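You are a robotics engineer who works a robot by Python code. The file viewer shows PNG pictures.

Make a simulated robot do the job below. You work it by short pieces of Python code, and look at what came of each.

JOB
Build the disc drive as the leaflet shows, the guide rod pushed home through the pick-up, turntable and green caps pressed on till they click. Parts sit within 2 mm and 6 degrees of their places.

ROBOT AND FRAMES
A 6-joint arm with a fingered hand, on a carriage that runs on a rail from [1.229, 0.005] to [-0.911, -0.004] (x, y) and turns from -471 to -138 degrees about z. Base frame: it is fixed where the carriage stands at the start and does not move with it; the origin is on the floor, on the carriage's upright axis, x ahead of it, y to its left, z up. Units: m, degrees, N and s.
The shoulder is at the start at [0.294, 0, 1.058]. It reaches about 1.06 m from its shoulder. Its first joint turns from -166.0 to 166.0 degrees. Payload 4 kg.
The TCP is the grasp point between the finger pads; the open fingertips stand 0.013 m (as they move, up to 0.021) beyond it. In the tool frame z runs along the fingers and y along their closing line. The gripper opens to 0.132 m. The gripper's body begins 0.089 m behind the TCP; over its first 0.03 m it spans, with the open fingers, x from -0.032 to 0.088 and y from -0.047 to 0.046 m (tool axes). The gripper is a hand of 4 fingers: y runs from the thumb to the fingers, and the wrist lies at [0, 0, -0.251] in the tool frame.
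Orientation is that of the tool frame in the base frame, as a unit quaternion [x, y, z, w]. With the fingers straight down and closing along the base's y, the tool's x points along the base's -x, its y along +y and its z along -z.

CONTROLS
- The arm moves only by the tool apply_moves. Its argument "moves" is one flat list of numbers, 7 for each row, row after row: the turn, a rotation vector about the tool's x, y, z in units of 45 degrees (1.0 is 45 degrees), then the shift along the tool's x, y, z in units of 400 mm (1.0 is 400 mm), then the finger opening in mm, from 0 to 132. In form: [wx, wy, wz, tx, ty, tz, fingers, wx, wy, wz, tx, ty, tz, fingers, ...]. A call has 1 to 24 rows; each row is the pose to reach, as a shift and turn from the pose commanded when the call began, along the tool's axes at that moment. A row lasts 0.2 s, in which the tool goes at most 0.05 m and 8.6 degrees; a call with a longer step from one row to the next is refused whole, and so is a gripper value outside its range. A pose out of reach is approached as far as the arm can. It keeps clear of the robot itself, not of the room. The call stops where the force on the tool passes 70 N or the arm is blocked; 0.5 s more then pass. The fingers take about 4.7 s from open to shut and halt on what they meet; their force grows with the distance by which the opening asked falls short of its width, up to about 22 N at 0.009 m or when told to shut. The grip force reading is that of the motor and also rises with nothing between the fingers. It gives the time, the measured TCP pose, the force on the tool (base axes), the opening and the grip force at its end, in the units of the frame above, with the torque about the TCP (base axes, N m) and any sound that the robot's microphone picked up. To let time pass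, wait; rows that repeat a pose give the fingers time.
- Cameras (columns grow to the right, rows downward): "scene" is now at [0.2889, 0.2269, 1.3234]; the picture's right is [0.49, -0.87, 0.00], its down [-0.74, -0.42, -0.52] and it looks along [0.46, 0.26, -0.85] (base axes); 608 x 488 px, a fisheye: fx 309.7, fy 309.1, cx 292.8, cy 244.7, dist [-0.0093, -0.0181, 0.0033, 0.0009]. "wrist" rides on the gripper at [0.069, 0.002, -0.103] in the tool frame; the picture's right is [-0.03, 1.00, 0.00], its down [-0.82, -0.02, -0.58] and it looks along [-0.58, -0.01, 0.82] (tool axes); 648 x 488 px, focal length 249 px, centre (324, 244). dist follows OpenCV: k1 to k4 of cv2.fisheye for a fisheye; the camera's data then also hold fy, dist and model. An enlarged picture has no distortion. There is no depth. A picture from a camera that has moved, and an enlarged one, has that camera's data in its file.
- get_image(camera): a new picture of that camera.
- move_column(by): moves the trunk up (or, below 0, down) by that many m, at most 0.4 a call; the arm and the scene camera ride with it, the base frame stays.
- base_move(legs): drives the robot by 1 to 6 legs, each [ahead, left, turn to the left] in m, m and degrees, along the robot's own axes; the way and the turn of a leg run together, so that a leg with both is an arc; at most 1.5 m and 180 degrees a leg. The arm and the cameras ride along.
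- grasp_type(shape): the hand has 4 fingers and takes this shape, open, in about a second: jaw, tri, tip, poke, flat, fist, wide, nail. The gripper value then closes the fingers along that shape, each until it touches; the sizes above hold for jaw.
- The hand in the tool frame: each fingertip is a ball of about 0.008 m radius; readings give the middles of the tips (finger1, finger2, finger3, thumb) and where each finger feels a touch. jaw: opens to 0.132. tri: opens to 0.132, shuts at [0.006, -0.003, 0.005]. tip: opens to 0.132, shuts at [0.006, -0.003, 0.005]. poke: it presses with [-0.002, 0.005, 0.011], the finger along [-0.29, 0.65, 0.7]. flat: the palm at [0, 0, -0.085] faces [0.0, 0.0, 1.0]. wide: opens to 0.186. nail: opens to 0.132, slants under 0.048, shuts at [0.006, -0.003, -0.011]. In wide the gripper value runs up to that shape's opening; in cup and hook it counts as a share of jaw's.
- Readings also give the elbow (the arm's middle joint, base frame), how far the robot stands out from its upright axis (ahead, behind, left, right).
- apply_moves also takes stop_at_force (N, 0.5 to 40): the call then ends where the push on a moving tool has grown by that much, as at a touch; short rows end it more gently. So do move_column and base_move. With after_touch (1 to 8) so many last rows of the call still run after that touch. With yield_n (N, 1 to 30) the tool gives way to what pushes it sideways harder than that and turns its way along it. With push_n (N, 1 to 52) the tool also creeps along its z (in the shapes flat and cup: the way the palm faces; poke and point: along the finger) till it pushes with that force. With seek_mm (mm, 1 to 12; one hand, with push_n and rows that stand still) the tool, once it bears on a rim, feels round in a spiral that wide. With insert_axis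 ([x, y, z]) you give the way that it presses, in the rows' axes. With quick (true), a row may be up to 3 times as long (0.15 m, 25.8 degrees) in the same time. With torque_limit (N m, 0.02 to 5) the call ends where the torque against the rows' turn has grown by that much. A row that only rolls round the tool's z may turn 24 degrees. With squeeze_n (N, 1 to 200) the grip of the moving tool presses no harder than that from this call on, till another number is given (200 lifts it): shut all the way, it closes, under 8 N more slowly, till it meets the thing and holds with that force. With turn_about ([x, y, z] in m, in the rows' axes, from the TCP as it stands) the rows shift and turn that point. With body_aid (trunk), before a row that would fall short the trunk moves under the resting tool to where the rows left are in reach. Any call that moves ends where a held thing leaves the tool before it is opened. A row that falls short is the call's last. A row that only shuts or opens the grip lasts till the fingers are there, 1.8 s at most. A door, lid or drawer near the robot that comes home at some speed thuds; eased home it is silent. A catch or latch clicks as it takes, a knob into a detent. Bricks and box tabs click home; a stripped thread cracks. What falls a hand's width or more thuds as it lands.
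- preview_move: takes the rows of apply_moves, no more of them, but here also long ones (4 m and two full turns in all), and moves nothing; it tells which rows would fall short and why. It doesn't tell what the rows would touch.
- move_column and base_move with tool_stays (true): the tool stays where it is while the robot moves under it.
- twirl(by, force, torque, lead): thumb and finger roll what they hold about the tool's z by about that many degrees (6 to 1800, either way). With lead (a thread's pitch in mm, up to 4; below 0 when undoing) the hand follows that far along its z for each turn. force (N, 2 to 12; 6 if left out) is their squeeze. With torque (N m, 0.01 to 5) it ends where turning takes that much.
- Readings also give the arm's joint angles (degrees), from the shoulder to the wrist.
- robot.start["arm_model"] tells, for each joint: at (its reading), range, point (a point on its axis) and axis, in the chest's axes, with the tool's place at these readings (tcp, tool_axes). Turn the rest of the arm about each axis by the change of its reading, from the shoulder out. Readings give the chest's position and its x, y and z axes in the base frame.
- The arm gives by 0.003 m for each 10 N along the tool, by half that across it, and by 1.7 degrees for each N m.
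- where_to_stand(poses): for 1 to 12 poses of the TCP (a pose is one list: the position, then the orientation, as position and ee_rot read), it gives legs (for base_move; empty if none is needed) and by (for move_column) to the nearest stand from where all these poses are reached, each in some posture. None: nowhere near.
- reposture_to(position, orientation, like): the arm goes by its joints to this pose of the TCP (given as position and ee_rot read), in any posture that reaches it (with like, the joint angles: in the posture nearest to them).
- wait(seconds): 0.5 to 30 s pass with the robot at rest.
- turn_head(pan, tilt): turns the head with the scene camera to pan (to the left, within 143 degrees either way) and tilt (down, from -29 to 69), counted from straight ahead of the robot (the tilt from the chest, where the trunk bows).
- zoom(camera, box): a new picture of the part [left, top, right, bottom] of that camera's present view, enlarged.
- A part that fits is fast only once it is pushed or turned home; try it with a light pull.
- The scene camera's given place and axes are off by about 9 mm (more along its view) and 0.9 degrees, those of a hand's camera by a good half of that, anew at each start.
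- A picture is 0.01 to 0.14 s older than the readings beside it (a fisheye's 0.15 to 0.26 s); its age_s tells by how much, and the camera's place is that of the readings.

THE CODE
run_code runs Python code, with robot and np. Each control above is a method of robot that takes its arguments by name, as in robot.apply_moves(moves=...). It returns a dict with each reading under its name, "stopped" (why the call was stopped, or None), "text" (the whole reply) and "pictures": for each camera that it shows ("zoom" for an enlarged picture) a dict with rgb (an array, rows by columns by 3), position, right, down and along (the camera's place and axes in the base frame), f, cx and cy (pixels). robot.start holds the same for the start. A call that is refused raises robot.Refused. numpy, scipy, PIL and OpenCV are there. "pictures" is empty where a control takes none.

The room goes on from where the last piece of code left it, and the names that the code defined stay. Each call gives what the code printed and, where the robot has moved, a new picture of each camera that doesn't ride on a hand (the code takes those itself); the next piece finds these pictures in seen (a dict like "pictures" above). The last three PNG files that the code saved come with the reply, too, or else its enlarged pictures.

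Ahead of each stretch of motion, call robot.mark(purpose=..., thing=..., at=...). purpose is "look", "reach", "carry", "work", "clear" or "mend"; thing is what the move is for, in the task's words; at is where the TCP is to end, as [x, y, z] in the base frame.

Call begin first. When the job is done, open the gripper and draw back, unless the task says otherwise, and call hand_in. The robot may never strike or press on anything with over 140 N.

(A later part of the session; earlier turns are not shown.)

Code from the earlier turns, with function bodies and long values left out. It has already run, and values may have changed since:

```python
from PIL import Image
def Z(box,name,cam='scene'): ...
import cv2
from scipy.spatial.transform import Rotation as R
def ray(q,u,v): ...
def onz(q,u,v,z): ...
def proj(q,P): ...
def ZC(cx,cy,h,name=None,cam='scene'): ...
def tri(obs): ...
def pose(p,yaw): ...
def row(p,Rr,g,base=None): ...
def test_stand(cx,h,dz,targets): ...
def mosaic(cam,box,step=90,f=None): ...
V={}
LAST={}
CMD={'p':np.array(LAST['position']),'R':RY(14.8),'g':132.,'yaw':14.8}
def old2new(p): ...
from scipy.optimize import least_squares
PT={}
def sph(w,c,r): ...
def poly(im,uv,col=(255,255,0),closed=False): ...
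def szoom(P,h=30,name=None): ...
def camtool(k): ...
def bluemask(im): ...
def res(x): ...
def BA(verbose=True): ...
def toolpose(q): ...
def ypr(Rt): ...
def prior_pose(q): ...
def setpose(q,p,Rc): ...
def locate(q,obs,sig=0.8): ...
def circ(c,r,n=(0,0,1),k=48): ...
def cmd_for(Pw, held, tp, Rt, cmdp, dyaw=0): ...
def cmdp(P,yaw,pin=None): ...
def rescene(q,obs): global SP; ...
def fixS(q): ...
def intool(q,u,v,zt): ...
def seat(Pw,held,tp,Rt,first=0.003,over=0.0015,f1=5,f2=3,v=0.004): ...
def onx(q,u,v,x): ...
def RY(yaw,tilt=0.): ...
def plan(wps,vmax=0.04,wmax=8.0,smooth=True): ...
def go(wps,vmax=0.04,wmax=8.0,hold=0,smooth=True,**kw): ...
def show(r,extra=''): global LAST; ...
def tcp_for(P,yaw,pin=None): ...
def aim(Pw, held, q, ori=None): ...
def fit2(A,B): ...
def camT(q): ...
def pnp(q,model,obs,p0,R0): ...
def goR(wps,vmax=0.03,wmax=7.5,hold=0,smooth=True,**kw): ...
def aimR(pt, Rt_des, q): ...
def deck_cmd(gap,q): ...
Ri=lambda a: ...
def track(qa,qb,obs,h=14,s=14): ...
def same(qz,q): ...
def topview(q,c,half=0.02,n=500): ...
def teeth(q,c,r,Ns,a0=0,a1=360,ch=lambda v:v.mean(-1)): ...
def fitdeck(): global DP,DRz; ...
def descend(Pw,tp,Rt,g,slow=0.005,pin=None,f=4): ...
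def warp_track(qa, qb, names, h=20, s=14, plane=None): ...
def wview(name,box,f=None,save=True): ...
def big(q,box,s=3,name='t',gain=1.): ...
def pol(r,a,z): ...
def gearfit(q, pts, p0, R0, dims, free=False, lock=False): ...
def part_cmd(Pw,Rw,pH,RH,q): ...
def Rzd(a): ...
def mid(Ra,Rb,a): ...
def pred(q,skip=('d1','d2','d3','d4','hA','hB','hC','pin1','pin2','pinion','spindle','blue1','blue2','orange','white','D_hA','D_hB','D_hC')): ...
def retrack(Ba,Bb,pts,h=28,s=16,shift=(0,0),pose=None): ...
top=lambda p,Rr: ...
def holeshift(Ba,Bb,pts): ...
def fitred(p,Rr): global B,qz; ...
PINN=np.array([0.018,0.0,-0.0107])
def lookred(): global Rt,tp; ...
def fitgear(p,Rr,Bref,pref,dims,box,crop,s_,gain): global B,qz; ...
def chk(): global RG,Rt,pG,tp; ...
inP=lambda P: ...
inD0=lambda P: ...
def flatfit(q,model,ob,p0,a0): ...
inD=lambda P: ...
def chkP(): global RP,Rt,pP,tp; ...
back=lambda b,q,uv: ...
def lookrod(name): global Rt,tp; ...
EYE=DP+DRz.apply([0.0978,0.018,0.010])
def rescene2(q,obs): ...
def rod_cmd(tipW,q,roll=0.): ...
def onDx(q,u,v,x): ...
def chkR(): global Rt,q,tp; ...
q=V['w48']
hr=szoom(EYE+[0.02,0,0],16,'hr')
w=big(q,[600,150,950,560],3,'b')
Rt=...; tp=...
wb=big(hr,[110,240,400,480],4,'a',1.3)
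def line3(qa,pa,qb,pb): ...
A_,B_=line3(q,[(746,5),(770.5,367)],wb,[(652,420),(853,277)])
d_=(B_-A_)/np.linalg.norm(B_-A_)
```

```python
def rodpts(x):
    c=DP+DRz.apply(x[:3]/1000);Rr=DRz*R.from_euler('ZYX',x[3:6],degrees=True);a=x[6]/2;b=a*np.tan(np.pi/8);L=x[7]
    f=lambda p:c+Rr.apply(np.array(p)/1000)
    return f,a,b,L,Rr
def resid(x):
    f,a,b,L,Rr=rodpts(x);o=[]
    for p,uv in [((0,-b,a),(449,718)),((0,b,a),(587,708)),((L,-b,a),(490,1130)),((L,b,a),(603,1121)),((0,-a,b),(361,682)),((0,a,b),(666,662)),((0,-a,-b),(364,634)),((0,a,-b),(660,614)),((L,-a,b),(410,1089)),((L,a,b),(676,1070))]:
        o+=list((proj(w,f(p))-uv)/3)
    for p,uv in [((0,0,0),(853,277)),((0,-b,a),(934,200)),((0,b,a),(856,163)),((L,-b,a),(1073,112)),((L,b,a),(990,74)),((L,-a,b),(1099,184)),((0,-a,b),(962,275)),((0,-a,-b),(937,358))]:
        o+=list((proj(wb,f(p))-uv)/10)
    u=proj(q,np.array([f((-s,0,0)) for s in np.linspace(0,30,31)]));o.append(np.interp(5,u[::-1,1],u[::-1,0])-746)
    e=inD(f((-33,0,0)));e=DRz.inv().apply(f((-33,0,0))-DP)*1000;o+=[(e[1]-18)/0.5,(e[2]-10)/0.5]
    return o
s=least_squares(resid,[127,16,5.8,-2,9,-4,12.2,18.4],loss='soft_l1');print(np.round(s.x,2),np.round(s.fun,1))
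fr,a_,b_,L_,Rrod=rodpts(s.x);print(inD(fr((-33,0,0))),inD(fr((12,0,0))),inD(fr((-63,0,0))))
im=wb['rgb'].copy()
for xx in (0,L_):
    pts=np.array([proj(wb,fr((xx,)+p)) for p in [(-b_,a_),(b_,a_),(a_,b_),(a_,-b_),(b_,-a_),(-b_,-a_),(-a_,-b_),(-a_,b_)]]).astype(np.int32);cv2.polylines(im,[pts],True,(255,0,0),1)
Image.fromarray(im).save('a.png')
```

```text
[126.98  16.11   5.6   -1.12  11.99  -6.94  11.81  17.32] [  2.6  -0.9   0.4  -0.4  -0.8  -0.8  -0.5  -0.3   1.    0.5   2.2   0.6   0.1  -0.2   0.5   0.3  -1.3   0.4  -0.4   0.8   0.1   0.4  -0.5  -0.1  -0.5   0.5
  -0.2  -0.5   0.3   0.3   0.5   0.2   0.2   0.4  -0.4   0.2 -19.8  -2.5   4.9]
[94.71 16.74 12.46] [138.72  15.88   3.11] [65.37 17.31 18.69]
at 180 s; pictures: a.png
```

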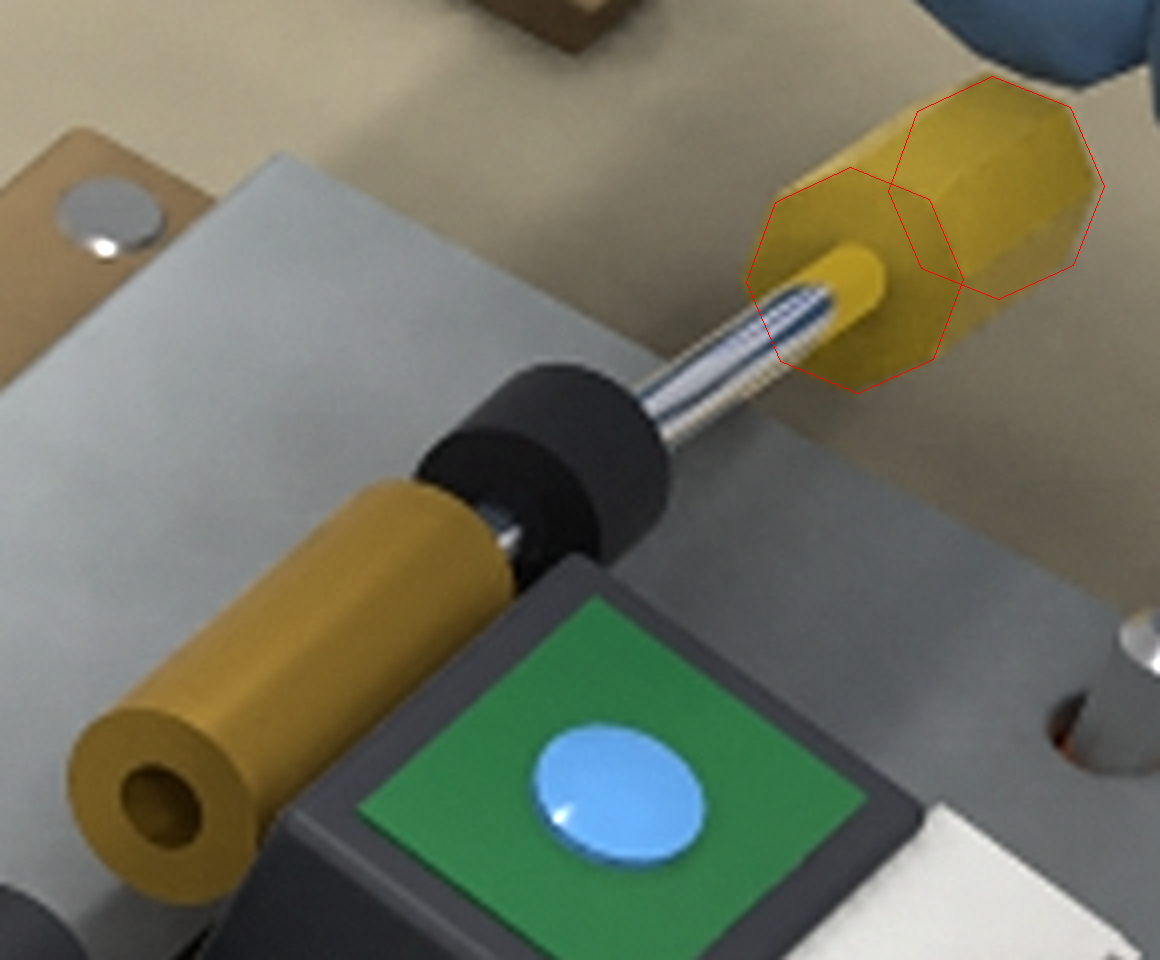

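```python
s=least_squares(lambda x:resid(np.r_[x,12,18]),[127,16,5.8,-2,9,-4]);print(np.round(s.x,2),np.round(s.fun,1))
fr,a_,b_,L_,Rrod=rodpts(np.r_[s.x,12,18]);print(inD(fr((-33,0,0))),inD(fr((12,0,0))),inD(fr((-63,0,0))))
def drawrod(v,name):
    im=v['rgb'].copy()
    for xx in (0,L_):
        pts=np.array([proj(v,fr((xx,)+p)) for p in [(-b_,a_),(b_,a_),(a_,b_),(a_,-b_),(b_,-a_),(-b_,-a_),(-a_,-b_),(-a_,b_)]]).astype(np.int32);cv2.polylines(im,[pts],True,(255,0,0),1)
    cv2.polylines(im,[np.array([proj(v,fr((0,0,0))),proj(v,fr((-40,0,0)))]).astype(np.int32)],False,(255,0,0),1)
    for xx in (90.8,97.8):
        pts=np.array([proj(v,DP+DRz.apply(np.array([xx,18+6.5*np.cos(t),10+6.5*np.sin(t)])/1000)) for t in np.linspace(0,6.28,40)]).astype(np.int32);cv2.polylines(im,[pts],True,(0,255,0),1)
    Image.fromarray(im).save(name+'.png')
drawrod(wb,'a');drawrod(big(q,[550,0,1000,560],2,None),'b')
```

```text
[127.06  16.21   4.44  -3.21  12.82  -8.92] [ 5.8 -1.4  3.8  0.1 -2.5  0.9 -2.2  1.9  3.1 -1.4  4.7  1.2  0.9 -2.8  1.7  0.  -3.8  1.2 -3.   3.1 -0.7  1.9 -1.3  1.1 -1.4  1.7  0.2  1.3  0.6  2.1  1.
  2.1 -0.6  1.7 -1.   1.7 -7.1  0.   3.5]
[94.93 18.01 11.76] [138.74  15.56   1.77] [65.72 19.65 18.42]
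at 180 s; pictures: a.png, b.png
```

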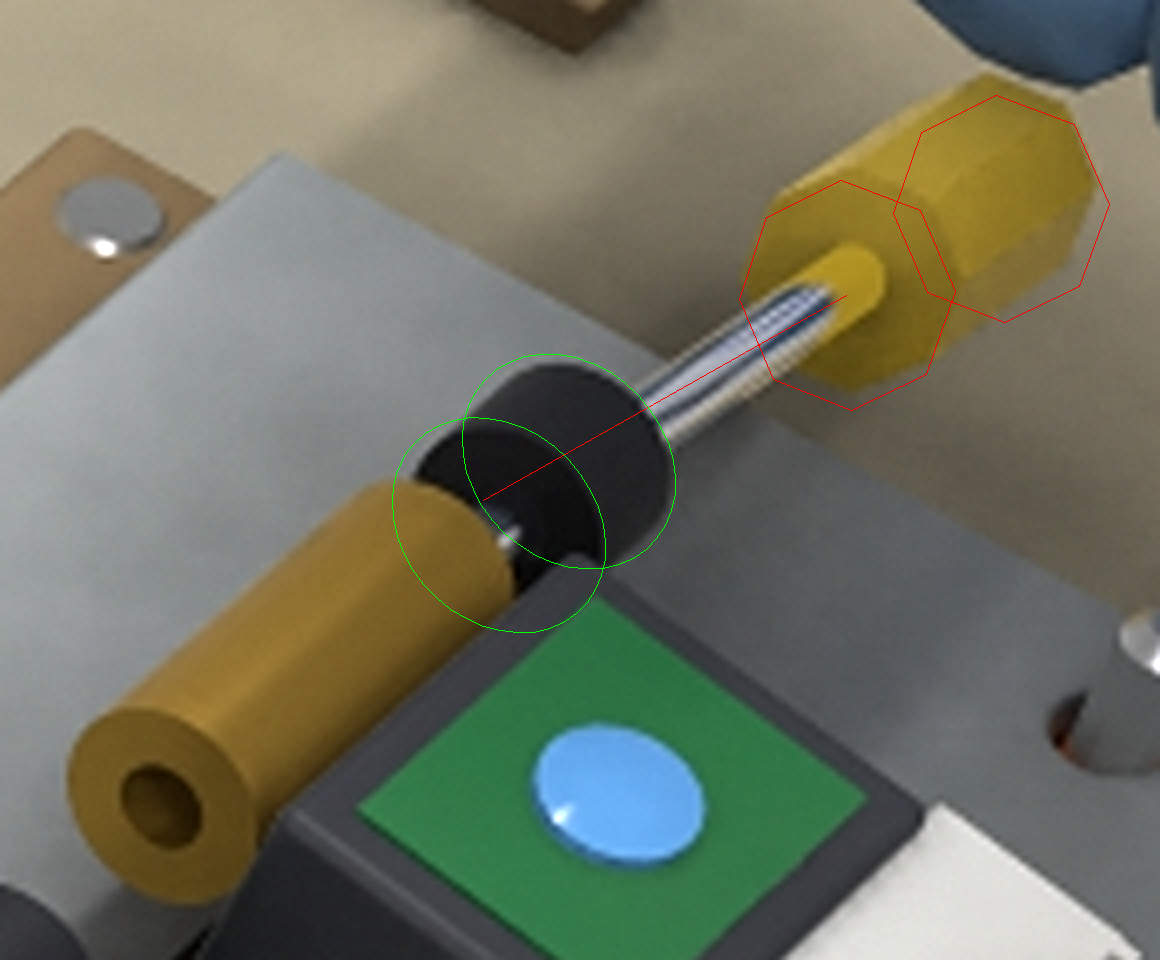

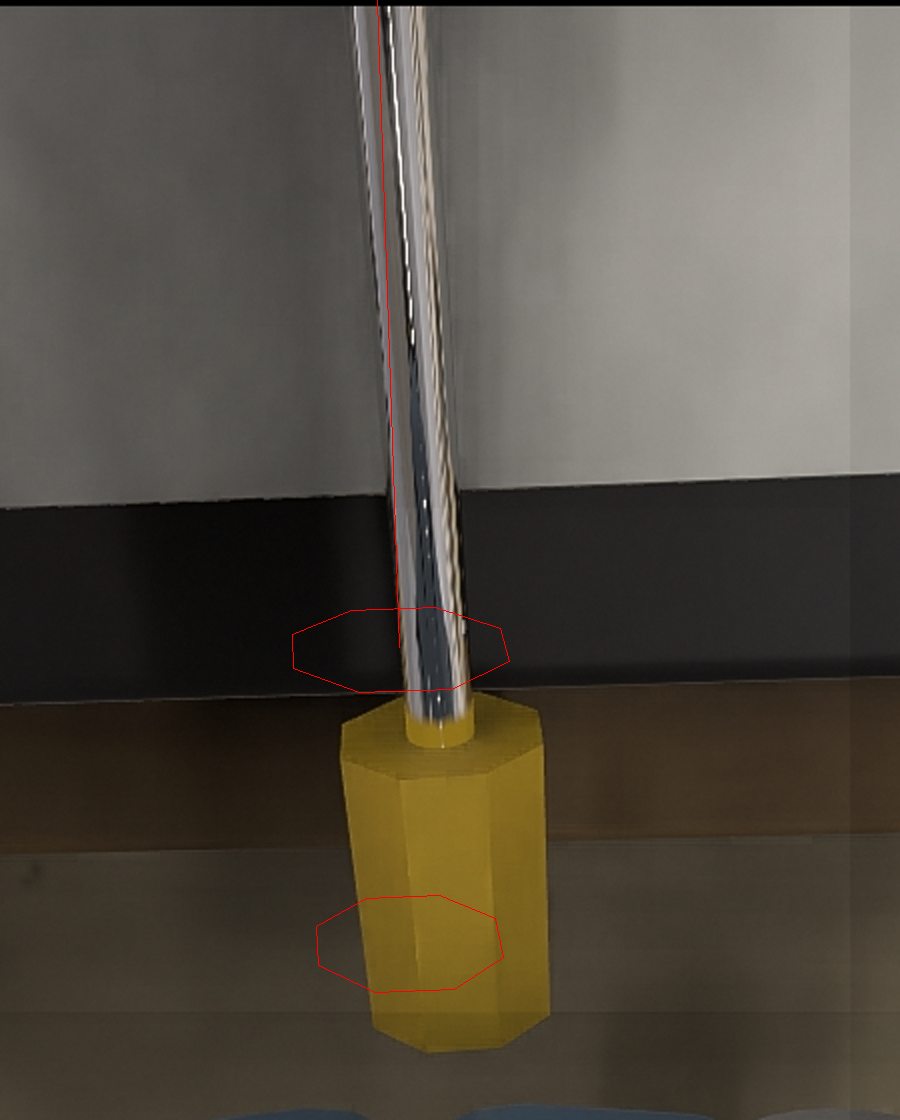

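```python
w=big(q,[600,150,950,560],3,None)
s=least_squares(resid,[131,18,5.8,0,7,-4,12.2,18.4]);print(np.round(s.x,2),np.round(s.fun,1))
fr,a_,b_,L_,Rrod=rodpts(s.x);print(inD(fr((-36,0,0))),inD(fr((12,0,0))),inD(fr((-63,0,0))))
drawrod(wb,'a');drawrod(big(q,[550,0,1000,560],2,None),'b')
```

```text
[131.83  18.16   1.84   0.22  13.28  -5.09  12.04  18.03] [ 0.8  0.3 -1.7  0.5 -0.2 -0.4 -0.3 -0.1 -0.1  1.   0.6  0.4 -0.3 -0.8 -0.4 -1.2  0.   0.3 -0.   0.4 -0.6 -0.2 -0.8 -0.7 -0.9 -0.3 -1.1 -1.  -0.6 -0.4 -0.5
 -0.2 -0.4 -0.  -1.2 -0.2  0.1  0.1 -1.1]
[96.8  18.03 10.12] [143.51  18.21  -0.91] [70.52 17.92 16.32]
at 180 s; pictures: a.png, b.png
```

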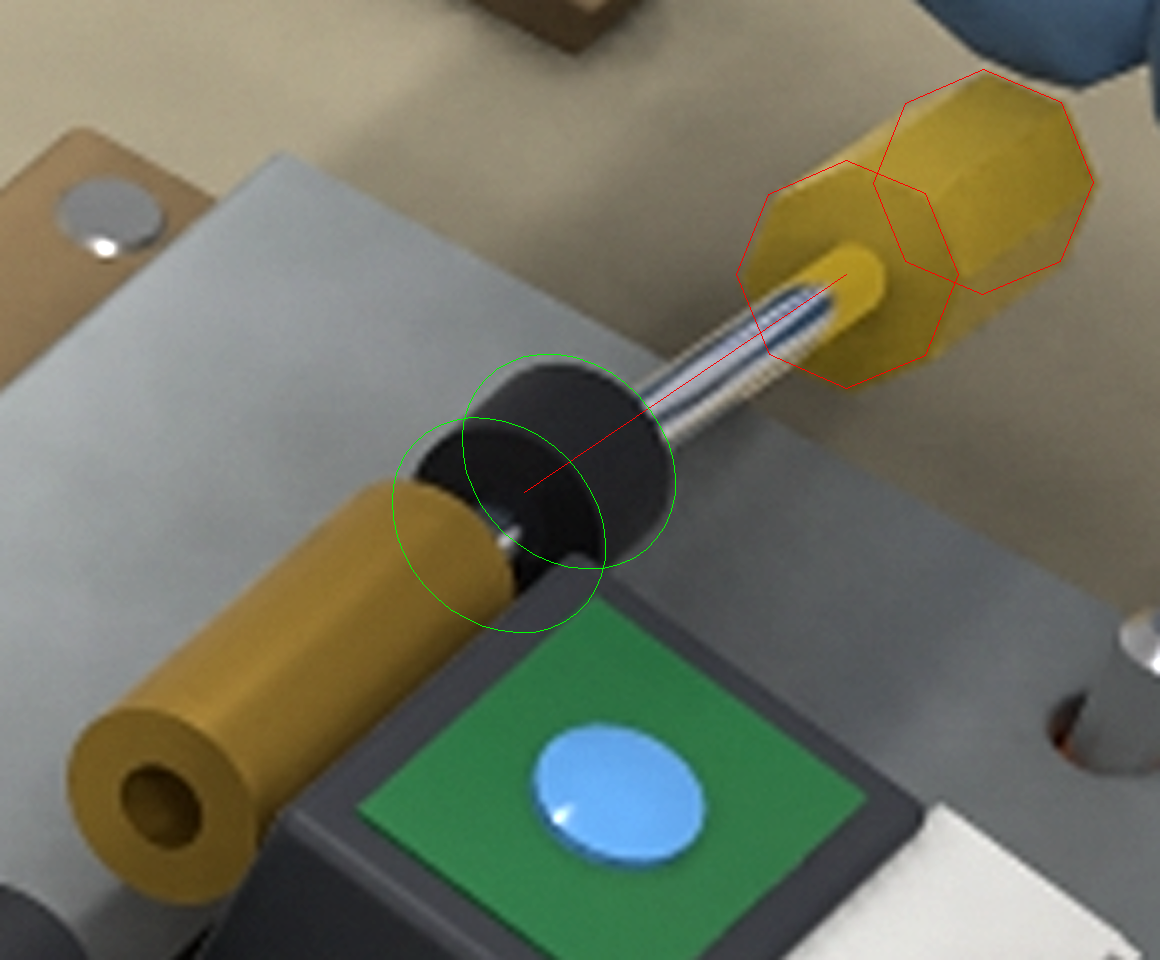

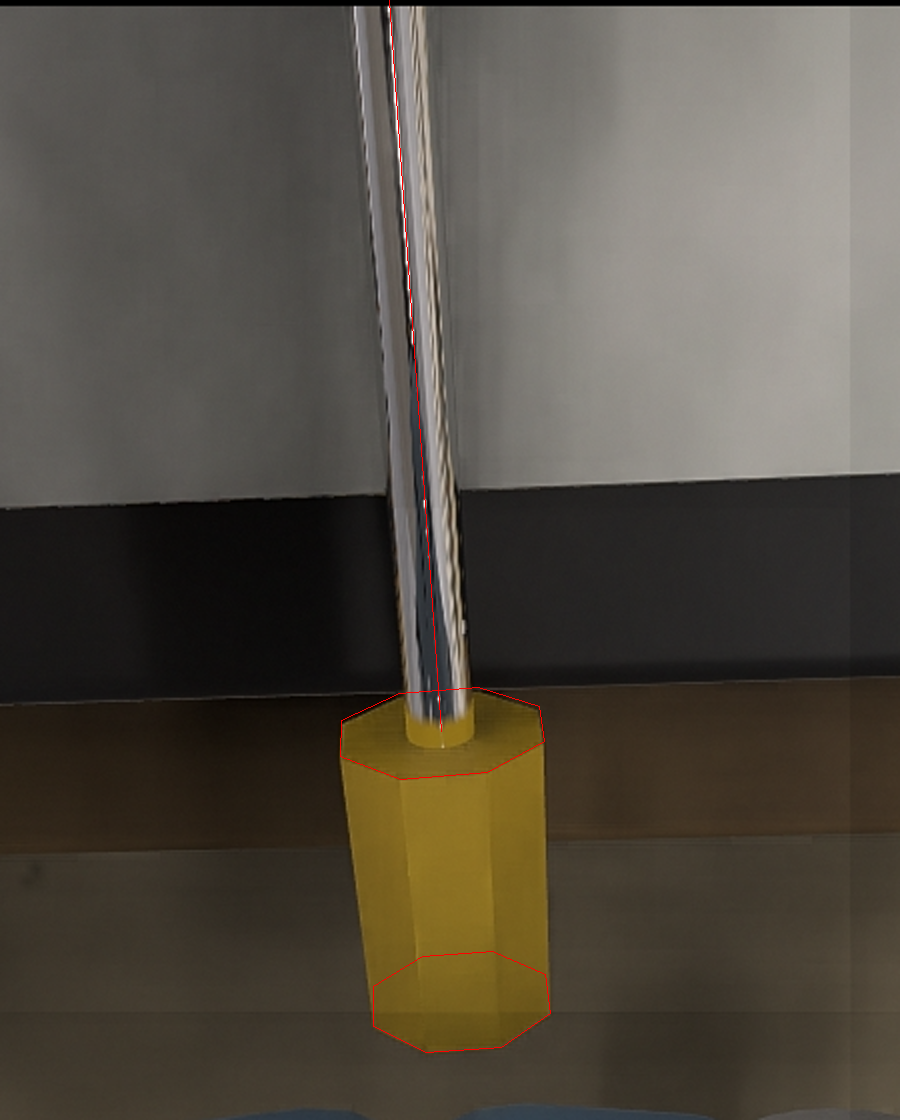

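```python
PIV=fr((-36,0,0))
def rodtool(pitch,s_,h=2.0,piv=None):
    Rr=DRz*R.from_euler('y',pitch,degrees=True);Rt_=Rr*R.from_euler('x',-4,degrees=True)*RY(0)
    P=(PIV if piv is None else piv)+Rr.apply(np.array([s_,0.14*h/2,h])/1000)
    return P-Rt_.apply(PINN),Rt_
OF=np.array([-0.002,-0.0022,-0.001])
dR=(Rt*q['cmd'][1].inv()).inv()
p1,R1=rodtool(13.3,36+30);p2,R2=rodtool(13.3,36+11.5)
print(inD(p1+R1.apply(PINN)),inD(p2+R2.apply(PINN)),ypr(R2))
print(robot.preview_move(moves=row(p1-OF,dR*R1,22)+row(p2-OF,dR*R2,22))['text'])
robot.mark(purpose='mend',thing='guide rod',at=[float(x) for x in p2])
goR([(p1-OF,dR*R1,22),(p2-OF,dR*R2,22)],vmax=0.0045,wmax=3.5,hold=2)
q=wview('w49',[60,0,600,330]);pred(q)
```

```text
[161.49  18.17  -3.12] [143.48  18.17   1.13] [ 1.1  13.26 -4.15]
every row is in reach
fingertips at the last pose, as now bent (base frame): [[0.628, 0.452, 0.846], [0.663, 0.452, 0.837], [0.664, 0.44, 0.838], [0.628, 0.44, 0.846]]
t 182.1 p [0.6429 0.4457 0.8306] cmd [0.6457 0.4481 0.8323] F [0.7, 0.3, -0.5] T [0.02, 0.01, -0.02] open 0.021 gf 0.1 
    | mean force: [-0.48, -0.34, 0.12]
{'g3': (2927, 1870), 'postC': (983, 737), 'rodtip': (2132, 1564), 's3': (2124, 1115), 's4': (597, 1104), 'r3b': (1859, 437), 'D_d3': (2011, 879), 'D_d4': (526, 883), 'k11': (127, 1025), 'k9': (317, 74), 'k14': (2996, 624), 'k17': (2312, 1678)}
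at 182 s; pictures: scene
```

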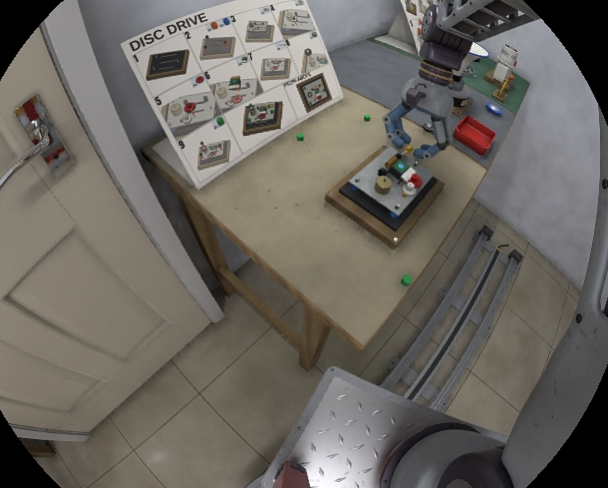

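```python
q=wview('w49',[60,0,600,330],f=747.);pred(q)
h2=szoom(EYE+[0.02,0,0],16,'h2')
```

```text
{'g3': (1463, 934), 'postC': (491, 368), 'rodtip': (1066, 782), 's3': (1062, 557), 's4': (298, 552), 'r3b': (929, 218), 'D_d3': (1005, 439), 'D_d4': (263, 441), 'k11': (63, 512), 'k9': (158, 37), 'k14': (1498, 312), 'k17': (1156, 839)}
at 182 s; pictures: w49.png, h2.png
```

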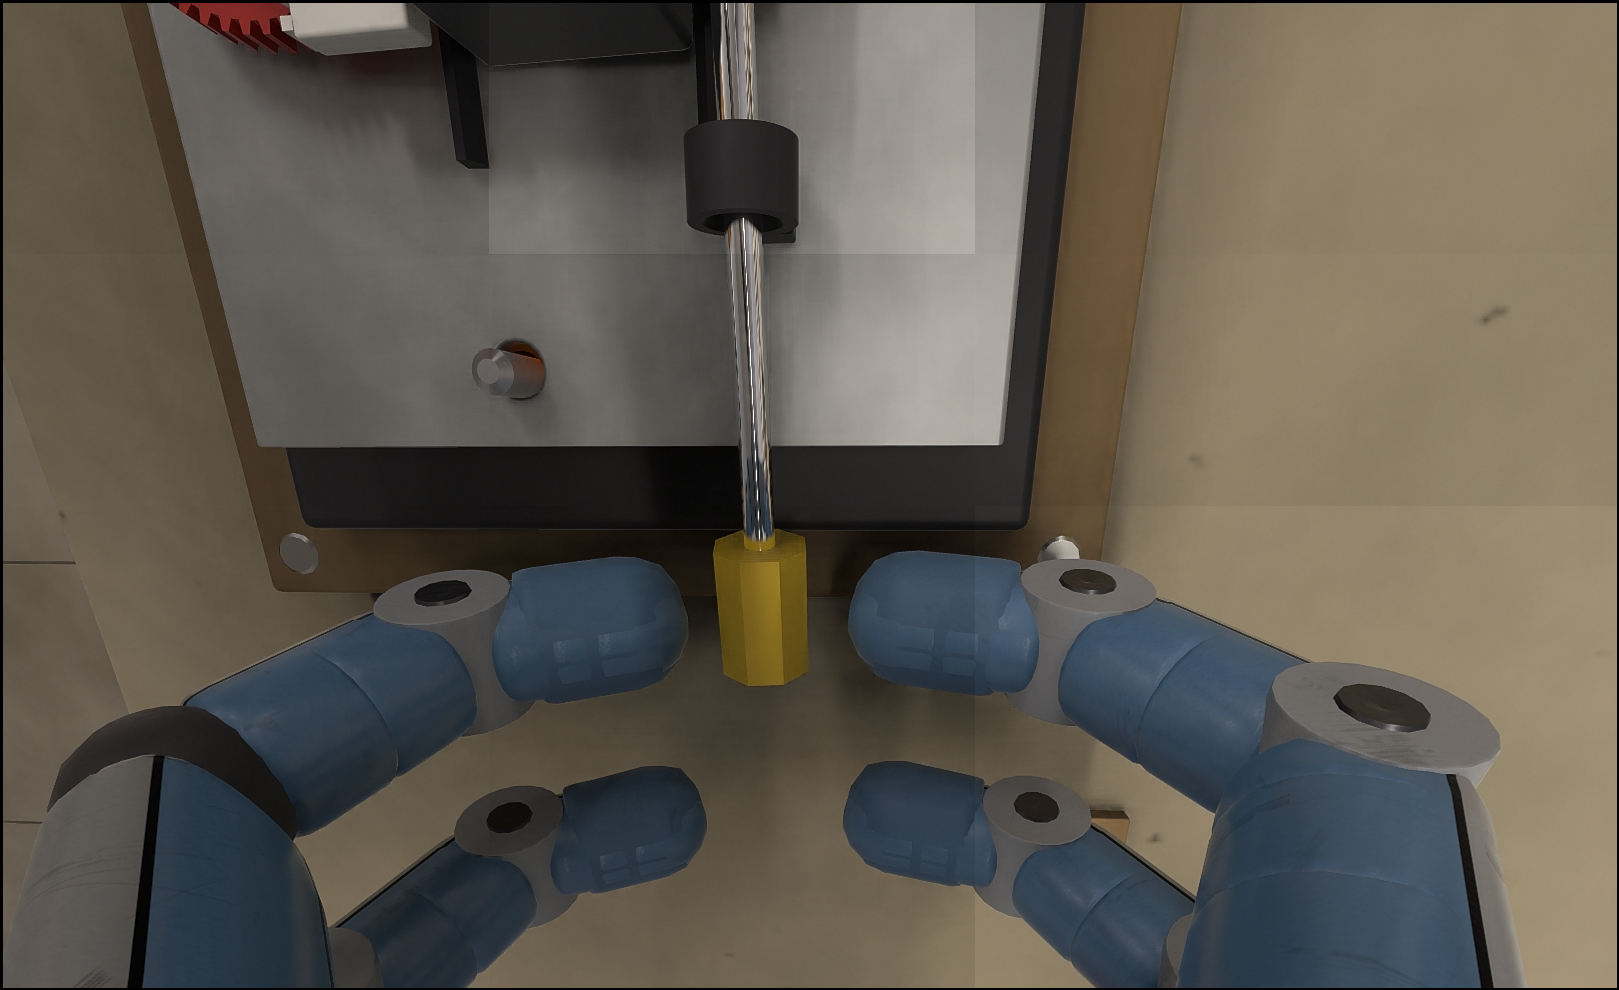

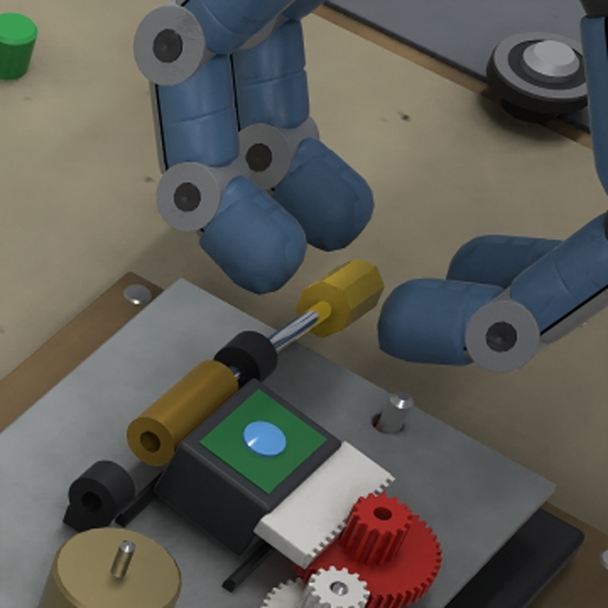

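```python
tp,Rt=locate(q,{'postC':(488,371),'s3':(1059,556),'s4':(298,553),'k17':(1155,838),'k11':(62,515),'k14':(1494,315)})
for t in LAST['fingertips']: print(t,np.round(Rrod.inv().apply(tp+Rt.apply(t)-fr((0,0,0)))*1000,1))
print(np.round(Rrod.inv().apply(tp+Rt.apply(PINN)-fr((0,0,0)))*1000,1))
print(proj(q,fr((0,-b_,a_))),proj(q,fr((0,b_,a_))),proj(q,fr((L_,-b_,a_))),proj(q,fr((L_,b_,a_))),proj(q,EYE),proj(q,PT['D_d3']),proj(q,PT['D_d4']))
drawrod(big(q,[600,100,950,720],2,None),'b')
```

```text
e [-0.16  0.39  0.18] [ 0.04 -0.   -0.07] {'postC': [0.8, -0.4], 's3': [0.1, 2.1], 's4': [-0.9, 0.7], 'k17': [-1.0, 0.7], 'k11': [0.5, -0.5], 'k14': [-0.1, -2.4]}
tool [643.18 446.15 831.53] [ 0.96 13.7  -4.33] minus cmd [-2.5  -1.91 -0.76] minus reading [0.28 0.45 0.93]
[0.0177, 0.0182, -0.0113] [11.5 18.3  3.2]
[-0.0182, 0.0195, -0.0108] [47.4 19.4  2.4]
[-0.0179, -0.0191, -0.0117] [ 46.8 -19.2   2.6]
[0.0178, -0.0194, -0.0114] [ 11.1 -19.3   2.6]
[11.   0.1  2.3]
[738.95   560.1601] [778.8956 558.8972] [747.161  683.7714] [783.1115 682.5814] [743.0512 218.8385] [1002.0106  440.8747] [261.5207 443.567 ]
at 182 s; pictures: b.png
```

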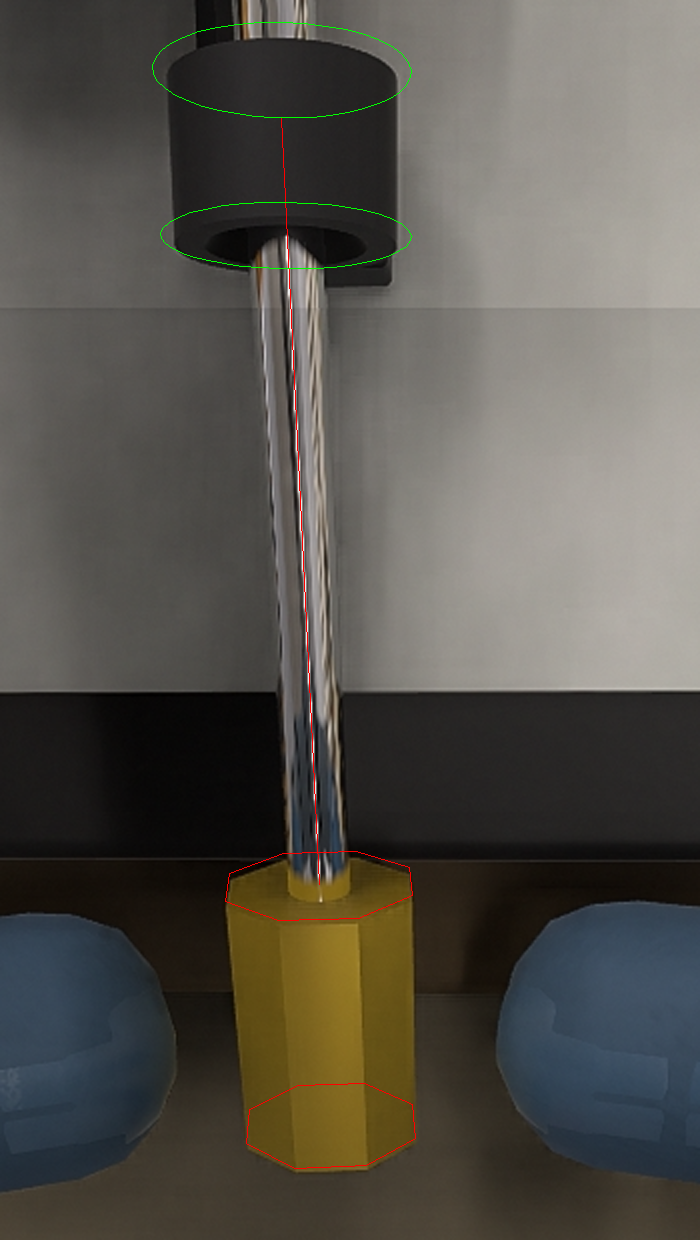

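```python
goR([(CMD['p'],CMD['R'],0)],hold=1,squeeze_n=6)
print(LAST['fingertips'])
q=wview('w50',[60,0,600,330],f=747.)
h2=szoom(EYE+[0.02,0,0],16,'h2')
```

```text
t 183.7 p [0.643  0.4457 0.8306] cmd [0.6457 0.4481 0.8323] F [0.4, 0.3, -0.5] T [-0.04, -0.01, 0.02] open 0.0047 gf 6.1 
    | mean force: [0.22, 0.06, -0.01] | touch: [[0.0186, 0.0067, -0.0111], -, -, [0.0175, -0.0068, -0.0109]]
[[0.0182, 0.0106, -0.0108], [-0.0179, 0.006, -0.0122], [-0.0174, -0.006, -0.0115], [0.0182, -0.0124, -0.0112]]
at 184 s; pictures: scene, w50.png, h2.png
```

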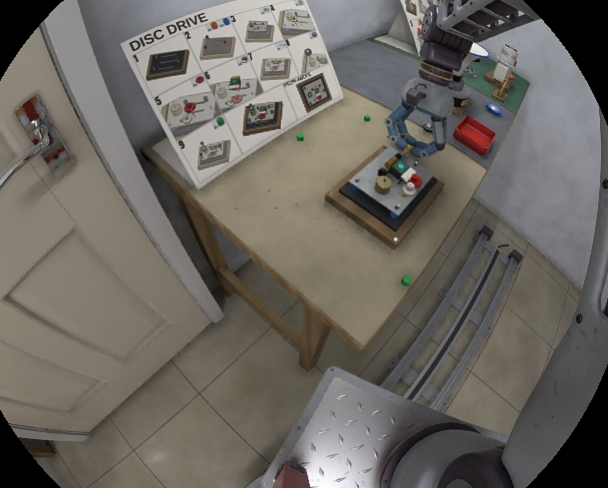

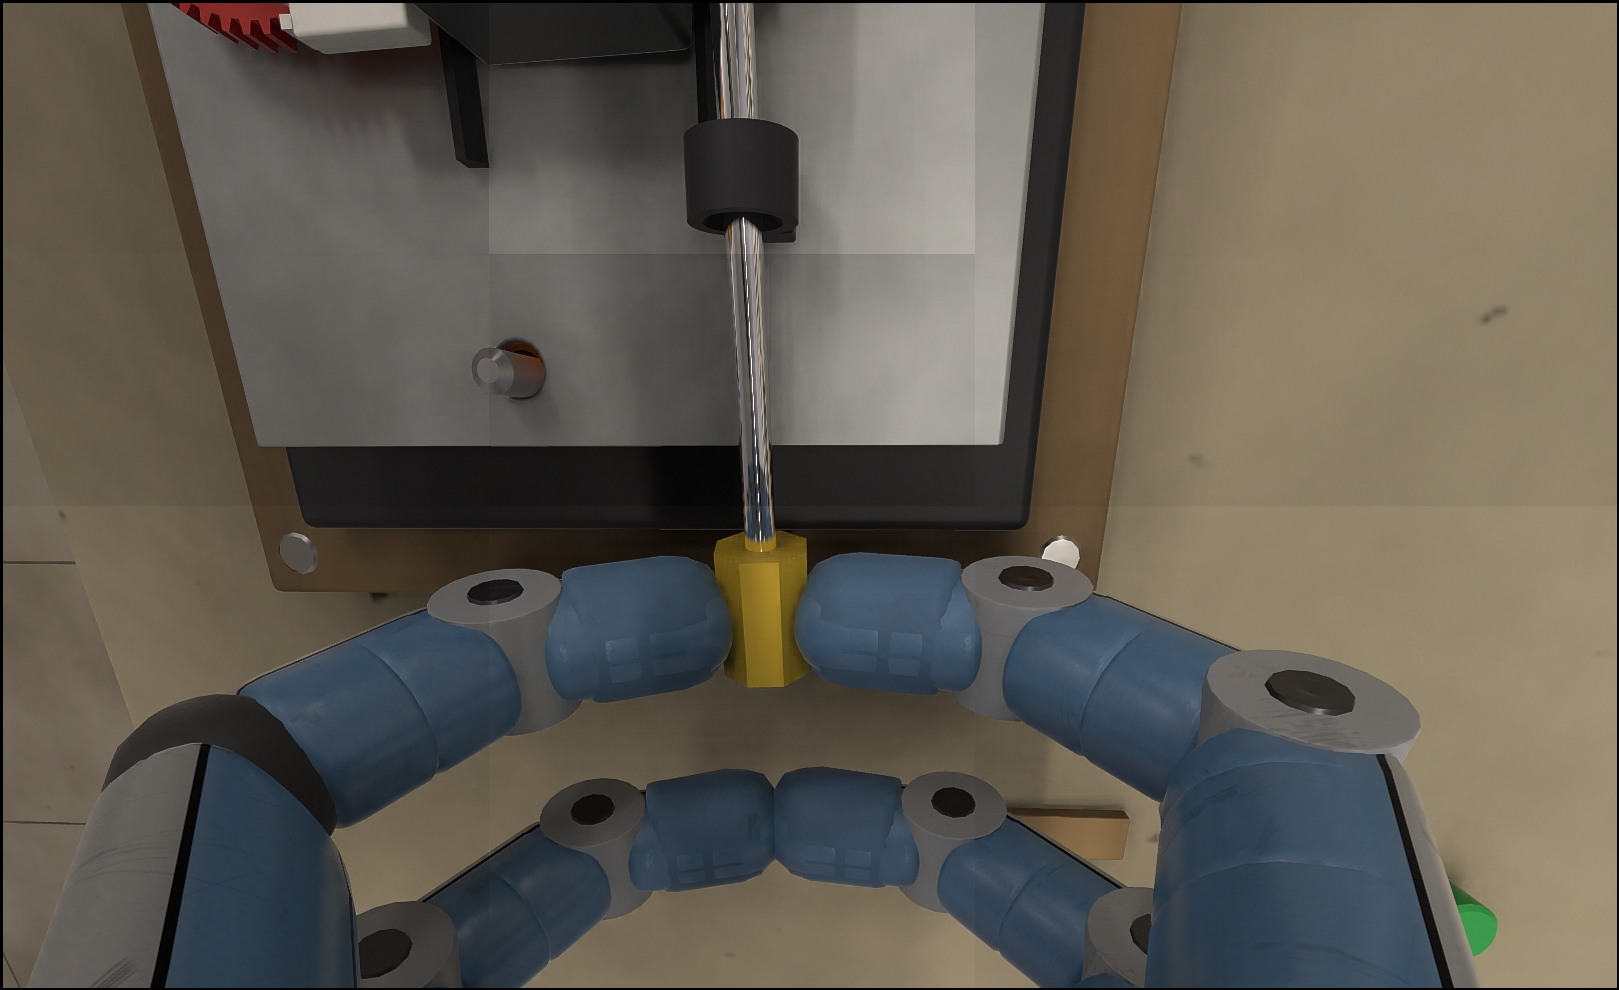

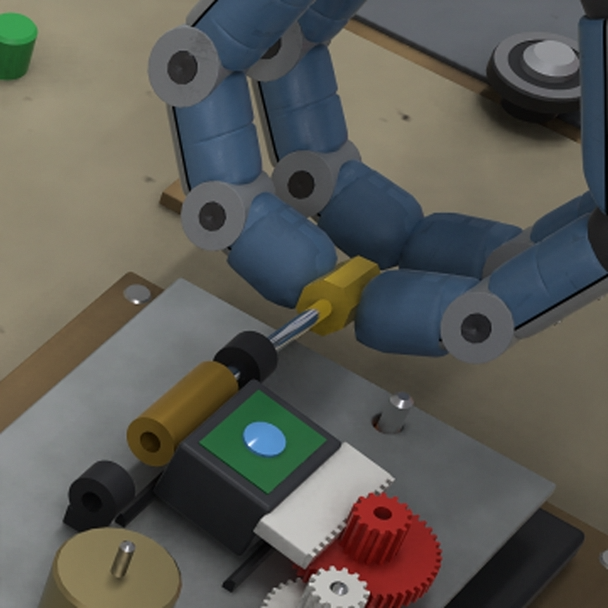

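```python
tp0,Rt0=toolpose(V['w49']);cp0,cR0=V['w49']['cmd']
HF=Rt0.inv().apply(fr((0.2,0,0))-tp0);print('handle front in tool',HF*1000)
def swing(a,dx=0):
    Ra=DRz*R.from_euler('y',-a,degrees=True)*DRz.inv()
    return aimR(PIV+Ra.apply(tp0-PIV)+DRz.apply([dx/1000,0,0]),Ra*Rt0,V['w49'])+(0,)
wp=[swing(a) for a in (4.4,8.9,13.3)]
robot.mark(purpose='mend',thing='guide rod',at=[float(x) for x in wp[-1][0]+OF])
goR(wp,vmax=0.004,wmax=3,hold=2,stop_at_force=4)
q=wview('w51',[60,0,600,330],f=747.);pred(q)
h2=szoom(EYE+[0.02,0,0],16,'h2')
```

```text
handle front in tool [28.8268 -0.2607 -8.3481]
t 185.3 p [0.646  0.4458 0.8452] cmd [0.6494 0.4481 0.847 ] F [-0.4, 0.0, -0.6] T [-0.02, -0.04, 0.02] open 0.0045 gf 5.8 
    | mean force: [0.37, 0.01, 0.3] | touch: [[0.0176, 0.0062, -0.0112], -, -, [0.018, -0.0057, -0.0099]]
{'g3': (1398, 816), 'k4': (946, 931), 'postC': (505, 364), 'rodtip': (1053, 689), 's3': (1059, 495), 's4': (319, 496), 'r3b': (937, 160), 'D_d3': (1005, 415), 'D_d4': (285, 421), 'k11': (71, 444), 'k14': (1531, 219), 'hf1': (1023, 911), 'hf2': (1006, 910), 'hr1': (1014, 956), 'hr2': (996, 955), 'k17': (1133, 734), 'k18': (1059, 874)}
at 185 s; pictures: scene, w51.png, h2.png
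```

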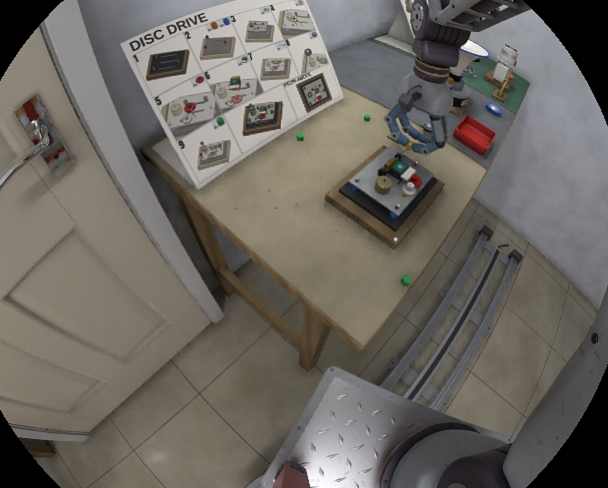

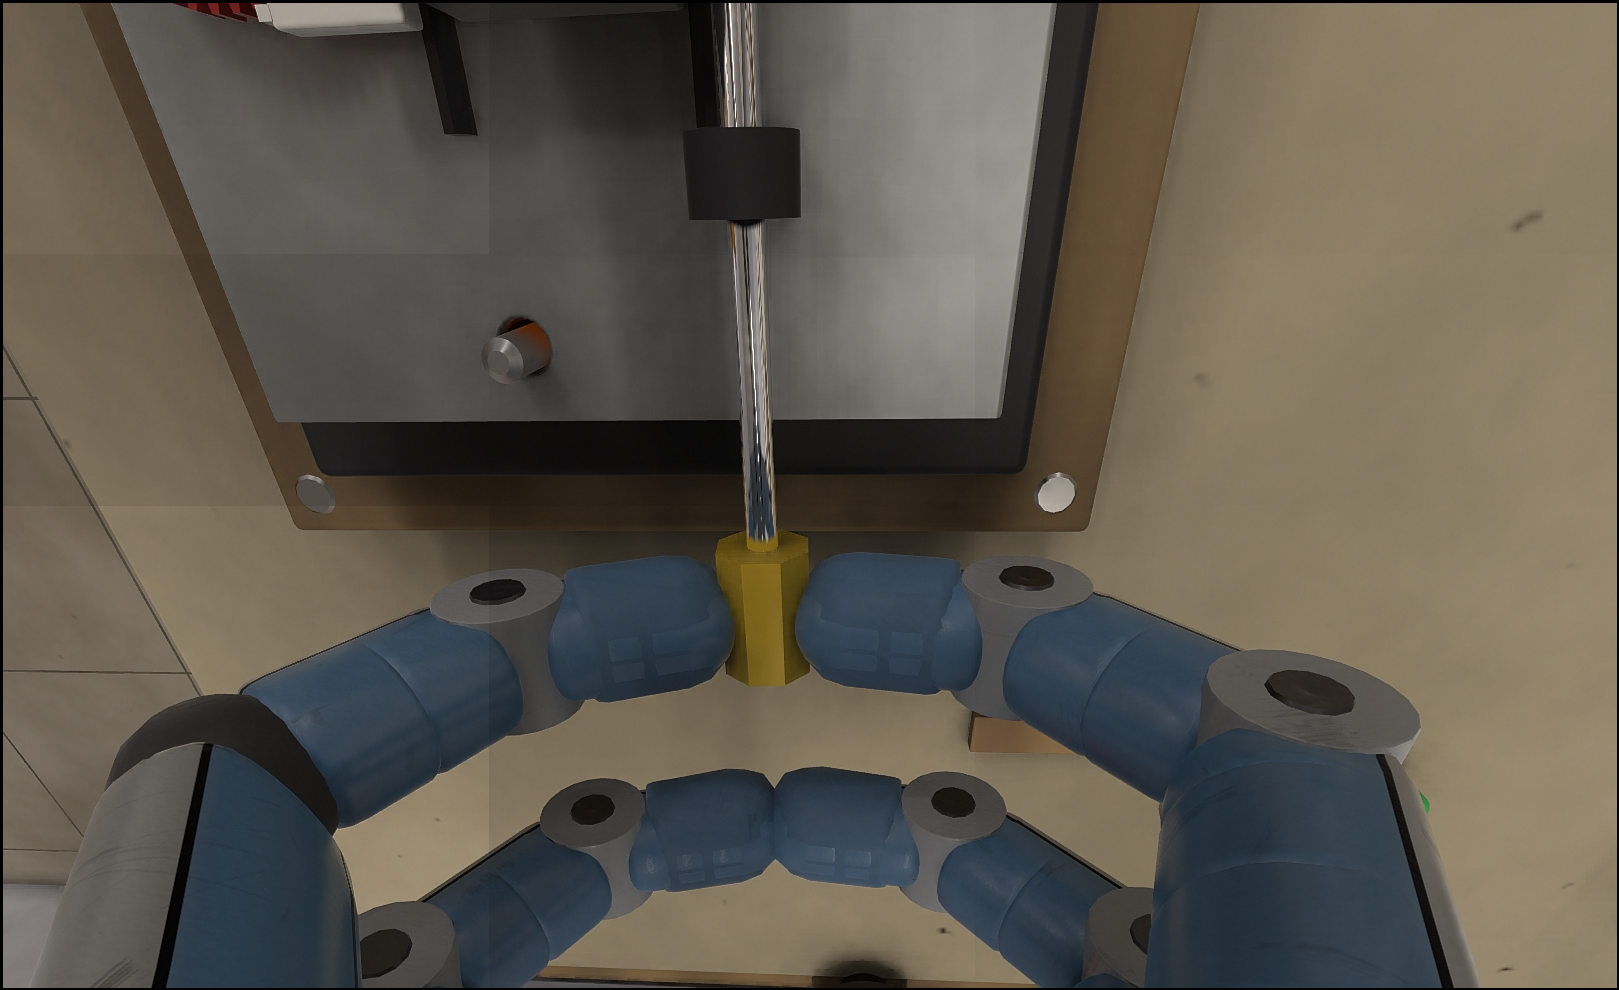

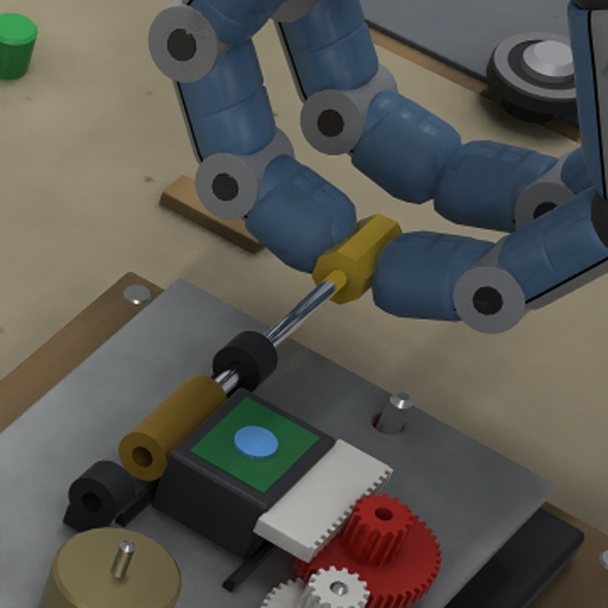

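```python
tp,Rt=locate(q,{'postC':(499,363),'s3':(1056,493),'s4':(315,494),'k4':(943,931),'k11':(67,443),'k14':(1526,220)})
print('handle front',inD(tp+Rt.apply(HF)));P,e=tri([(q,762,546),(h2,338.5,279.5)]);print(inD(P),e)
ax=Rt.apply(Rt0.inv().apply(Rrod.apply([1,0,0])));print('tip',inD(tp+Rt.apply(HF)-0.063*ax))
for a,b in [((497,591),(487,300)),((1026,577),(225,187))]:
    P,e=tri([(q,*a),(h2,*b)]);print(inD(P),e)
print(inD(onz(q,740,5,DP[2]+0.010)),inD(onz(q,762,540,DP[2]+0.010)),inD(onz(q,744.5,218,DP[2]+0.010)))
```

```text
e [0.17 0.77 0.04] [0.03 0.03 0.09] {'postC': [0.9, -0.8], 's3': [-1.4, 1.7], 's4': [-0.6, 1.0], 'k4': [-0.1, -0.3], 'k11': [0.2, -0.2], 'k14': [0.3, -0.6]}
tool [647.18 445.87 845.84] [-0.03  0.3  -3.95] minus cmd [-2.2  -2.21 -1.17] minus reading [1.18 0.07 0.64]
handle front [133.27  17.83   9.64]
[134.04  17.93   8.82] [0.2 0.2]
tip [70.27 17.59  9.47]
[135.39 -13.91  20.67] [0.2 0.2]
[135.33  51.43  15.28] [0.1 0.1]
[81.95 18.34 10.  ] [132.67  18.23  10.  ] [98.   17.86 10.  ]
at 185 s; pictures: none, as the robot has not moved
```

```python
tgt=CMD['p']+DRz.apply([-0.023,0,0.0004])
robot.mark(purpose='work',thing='guide rod',at=[float(x) for x in tp+DRz.apply([-0.0355,0,0.0004])])
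goR([(tgt,CMD['R'],0)],vmax=0.004,hold=2,stop_at_force=3)
q=wview('w52',[60,0,600,330],f=747.);pred(q)
h2=szoom(EYE+[0.02,0,0],16,'h2')
```

```text
t 187.1 p [0.6236 0.4466 0.8468] cmd [0.6264 0.448  0.8474] F [0.8, -1.0, 0.2] T [0.01, 0.01, 0.0] open 0.0045 gf 6.4 
    | mean force: [0.15, 0.17, -0.09] | touch: [[0.0182, 0.0051, -0.0106], -, -, [0.0186, -0.006, -0.0105]]
{'g3': (1355, 890), 'k4': (936, 984), 'postC': (538, 551), 'rodtip': (1033, 776), 's3': (1033, 622), 's4': (357, 616), 'r3b': (918, 364), 'D_d3': (979, 584), 'D_d4': (338, 581), 'D_pin2': (226, 116), 'k11': (125, 557), 'k9': (146, 115), 'k14': (1456, 383), 'hf1': (1008, 972), 'hf2': (992, 971), 'k17': (1109, 812), 'k18': (1042, 935), 'P_gb': (646, 252), 'P_gc': (467, 256)}
at 187 s; pictures: scene, w52.png, h2.png
```

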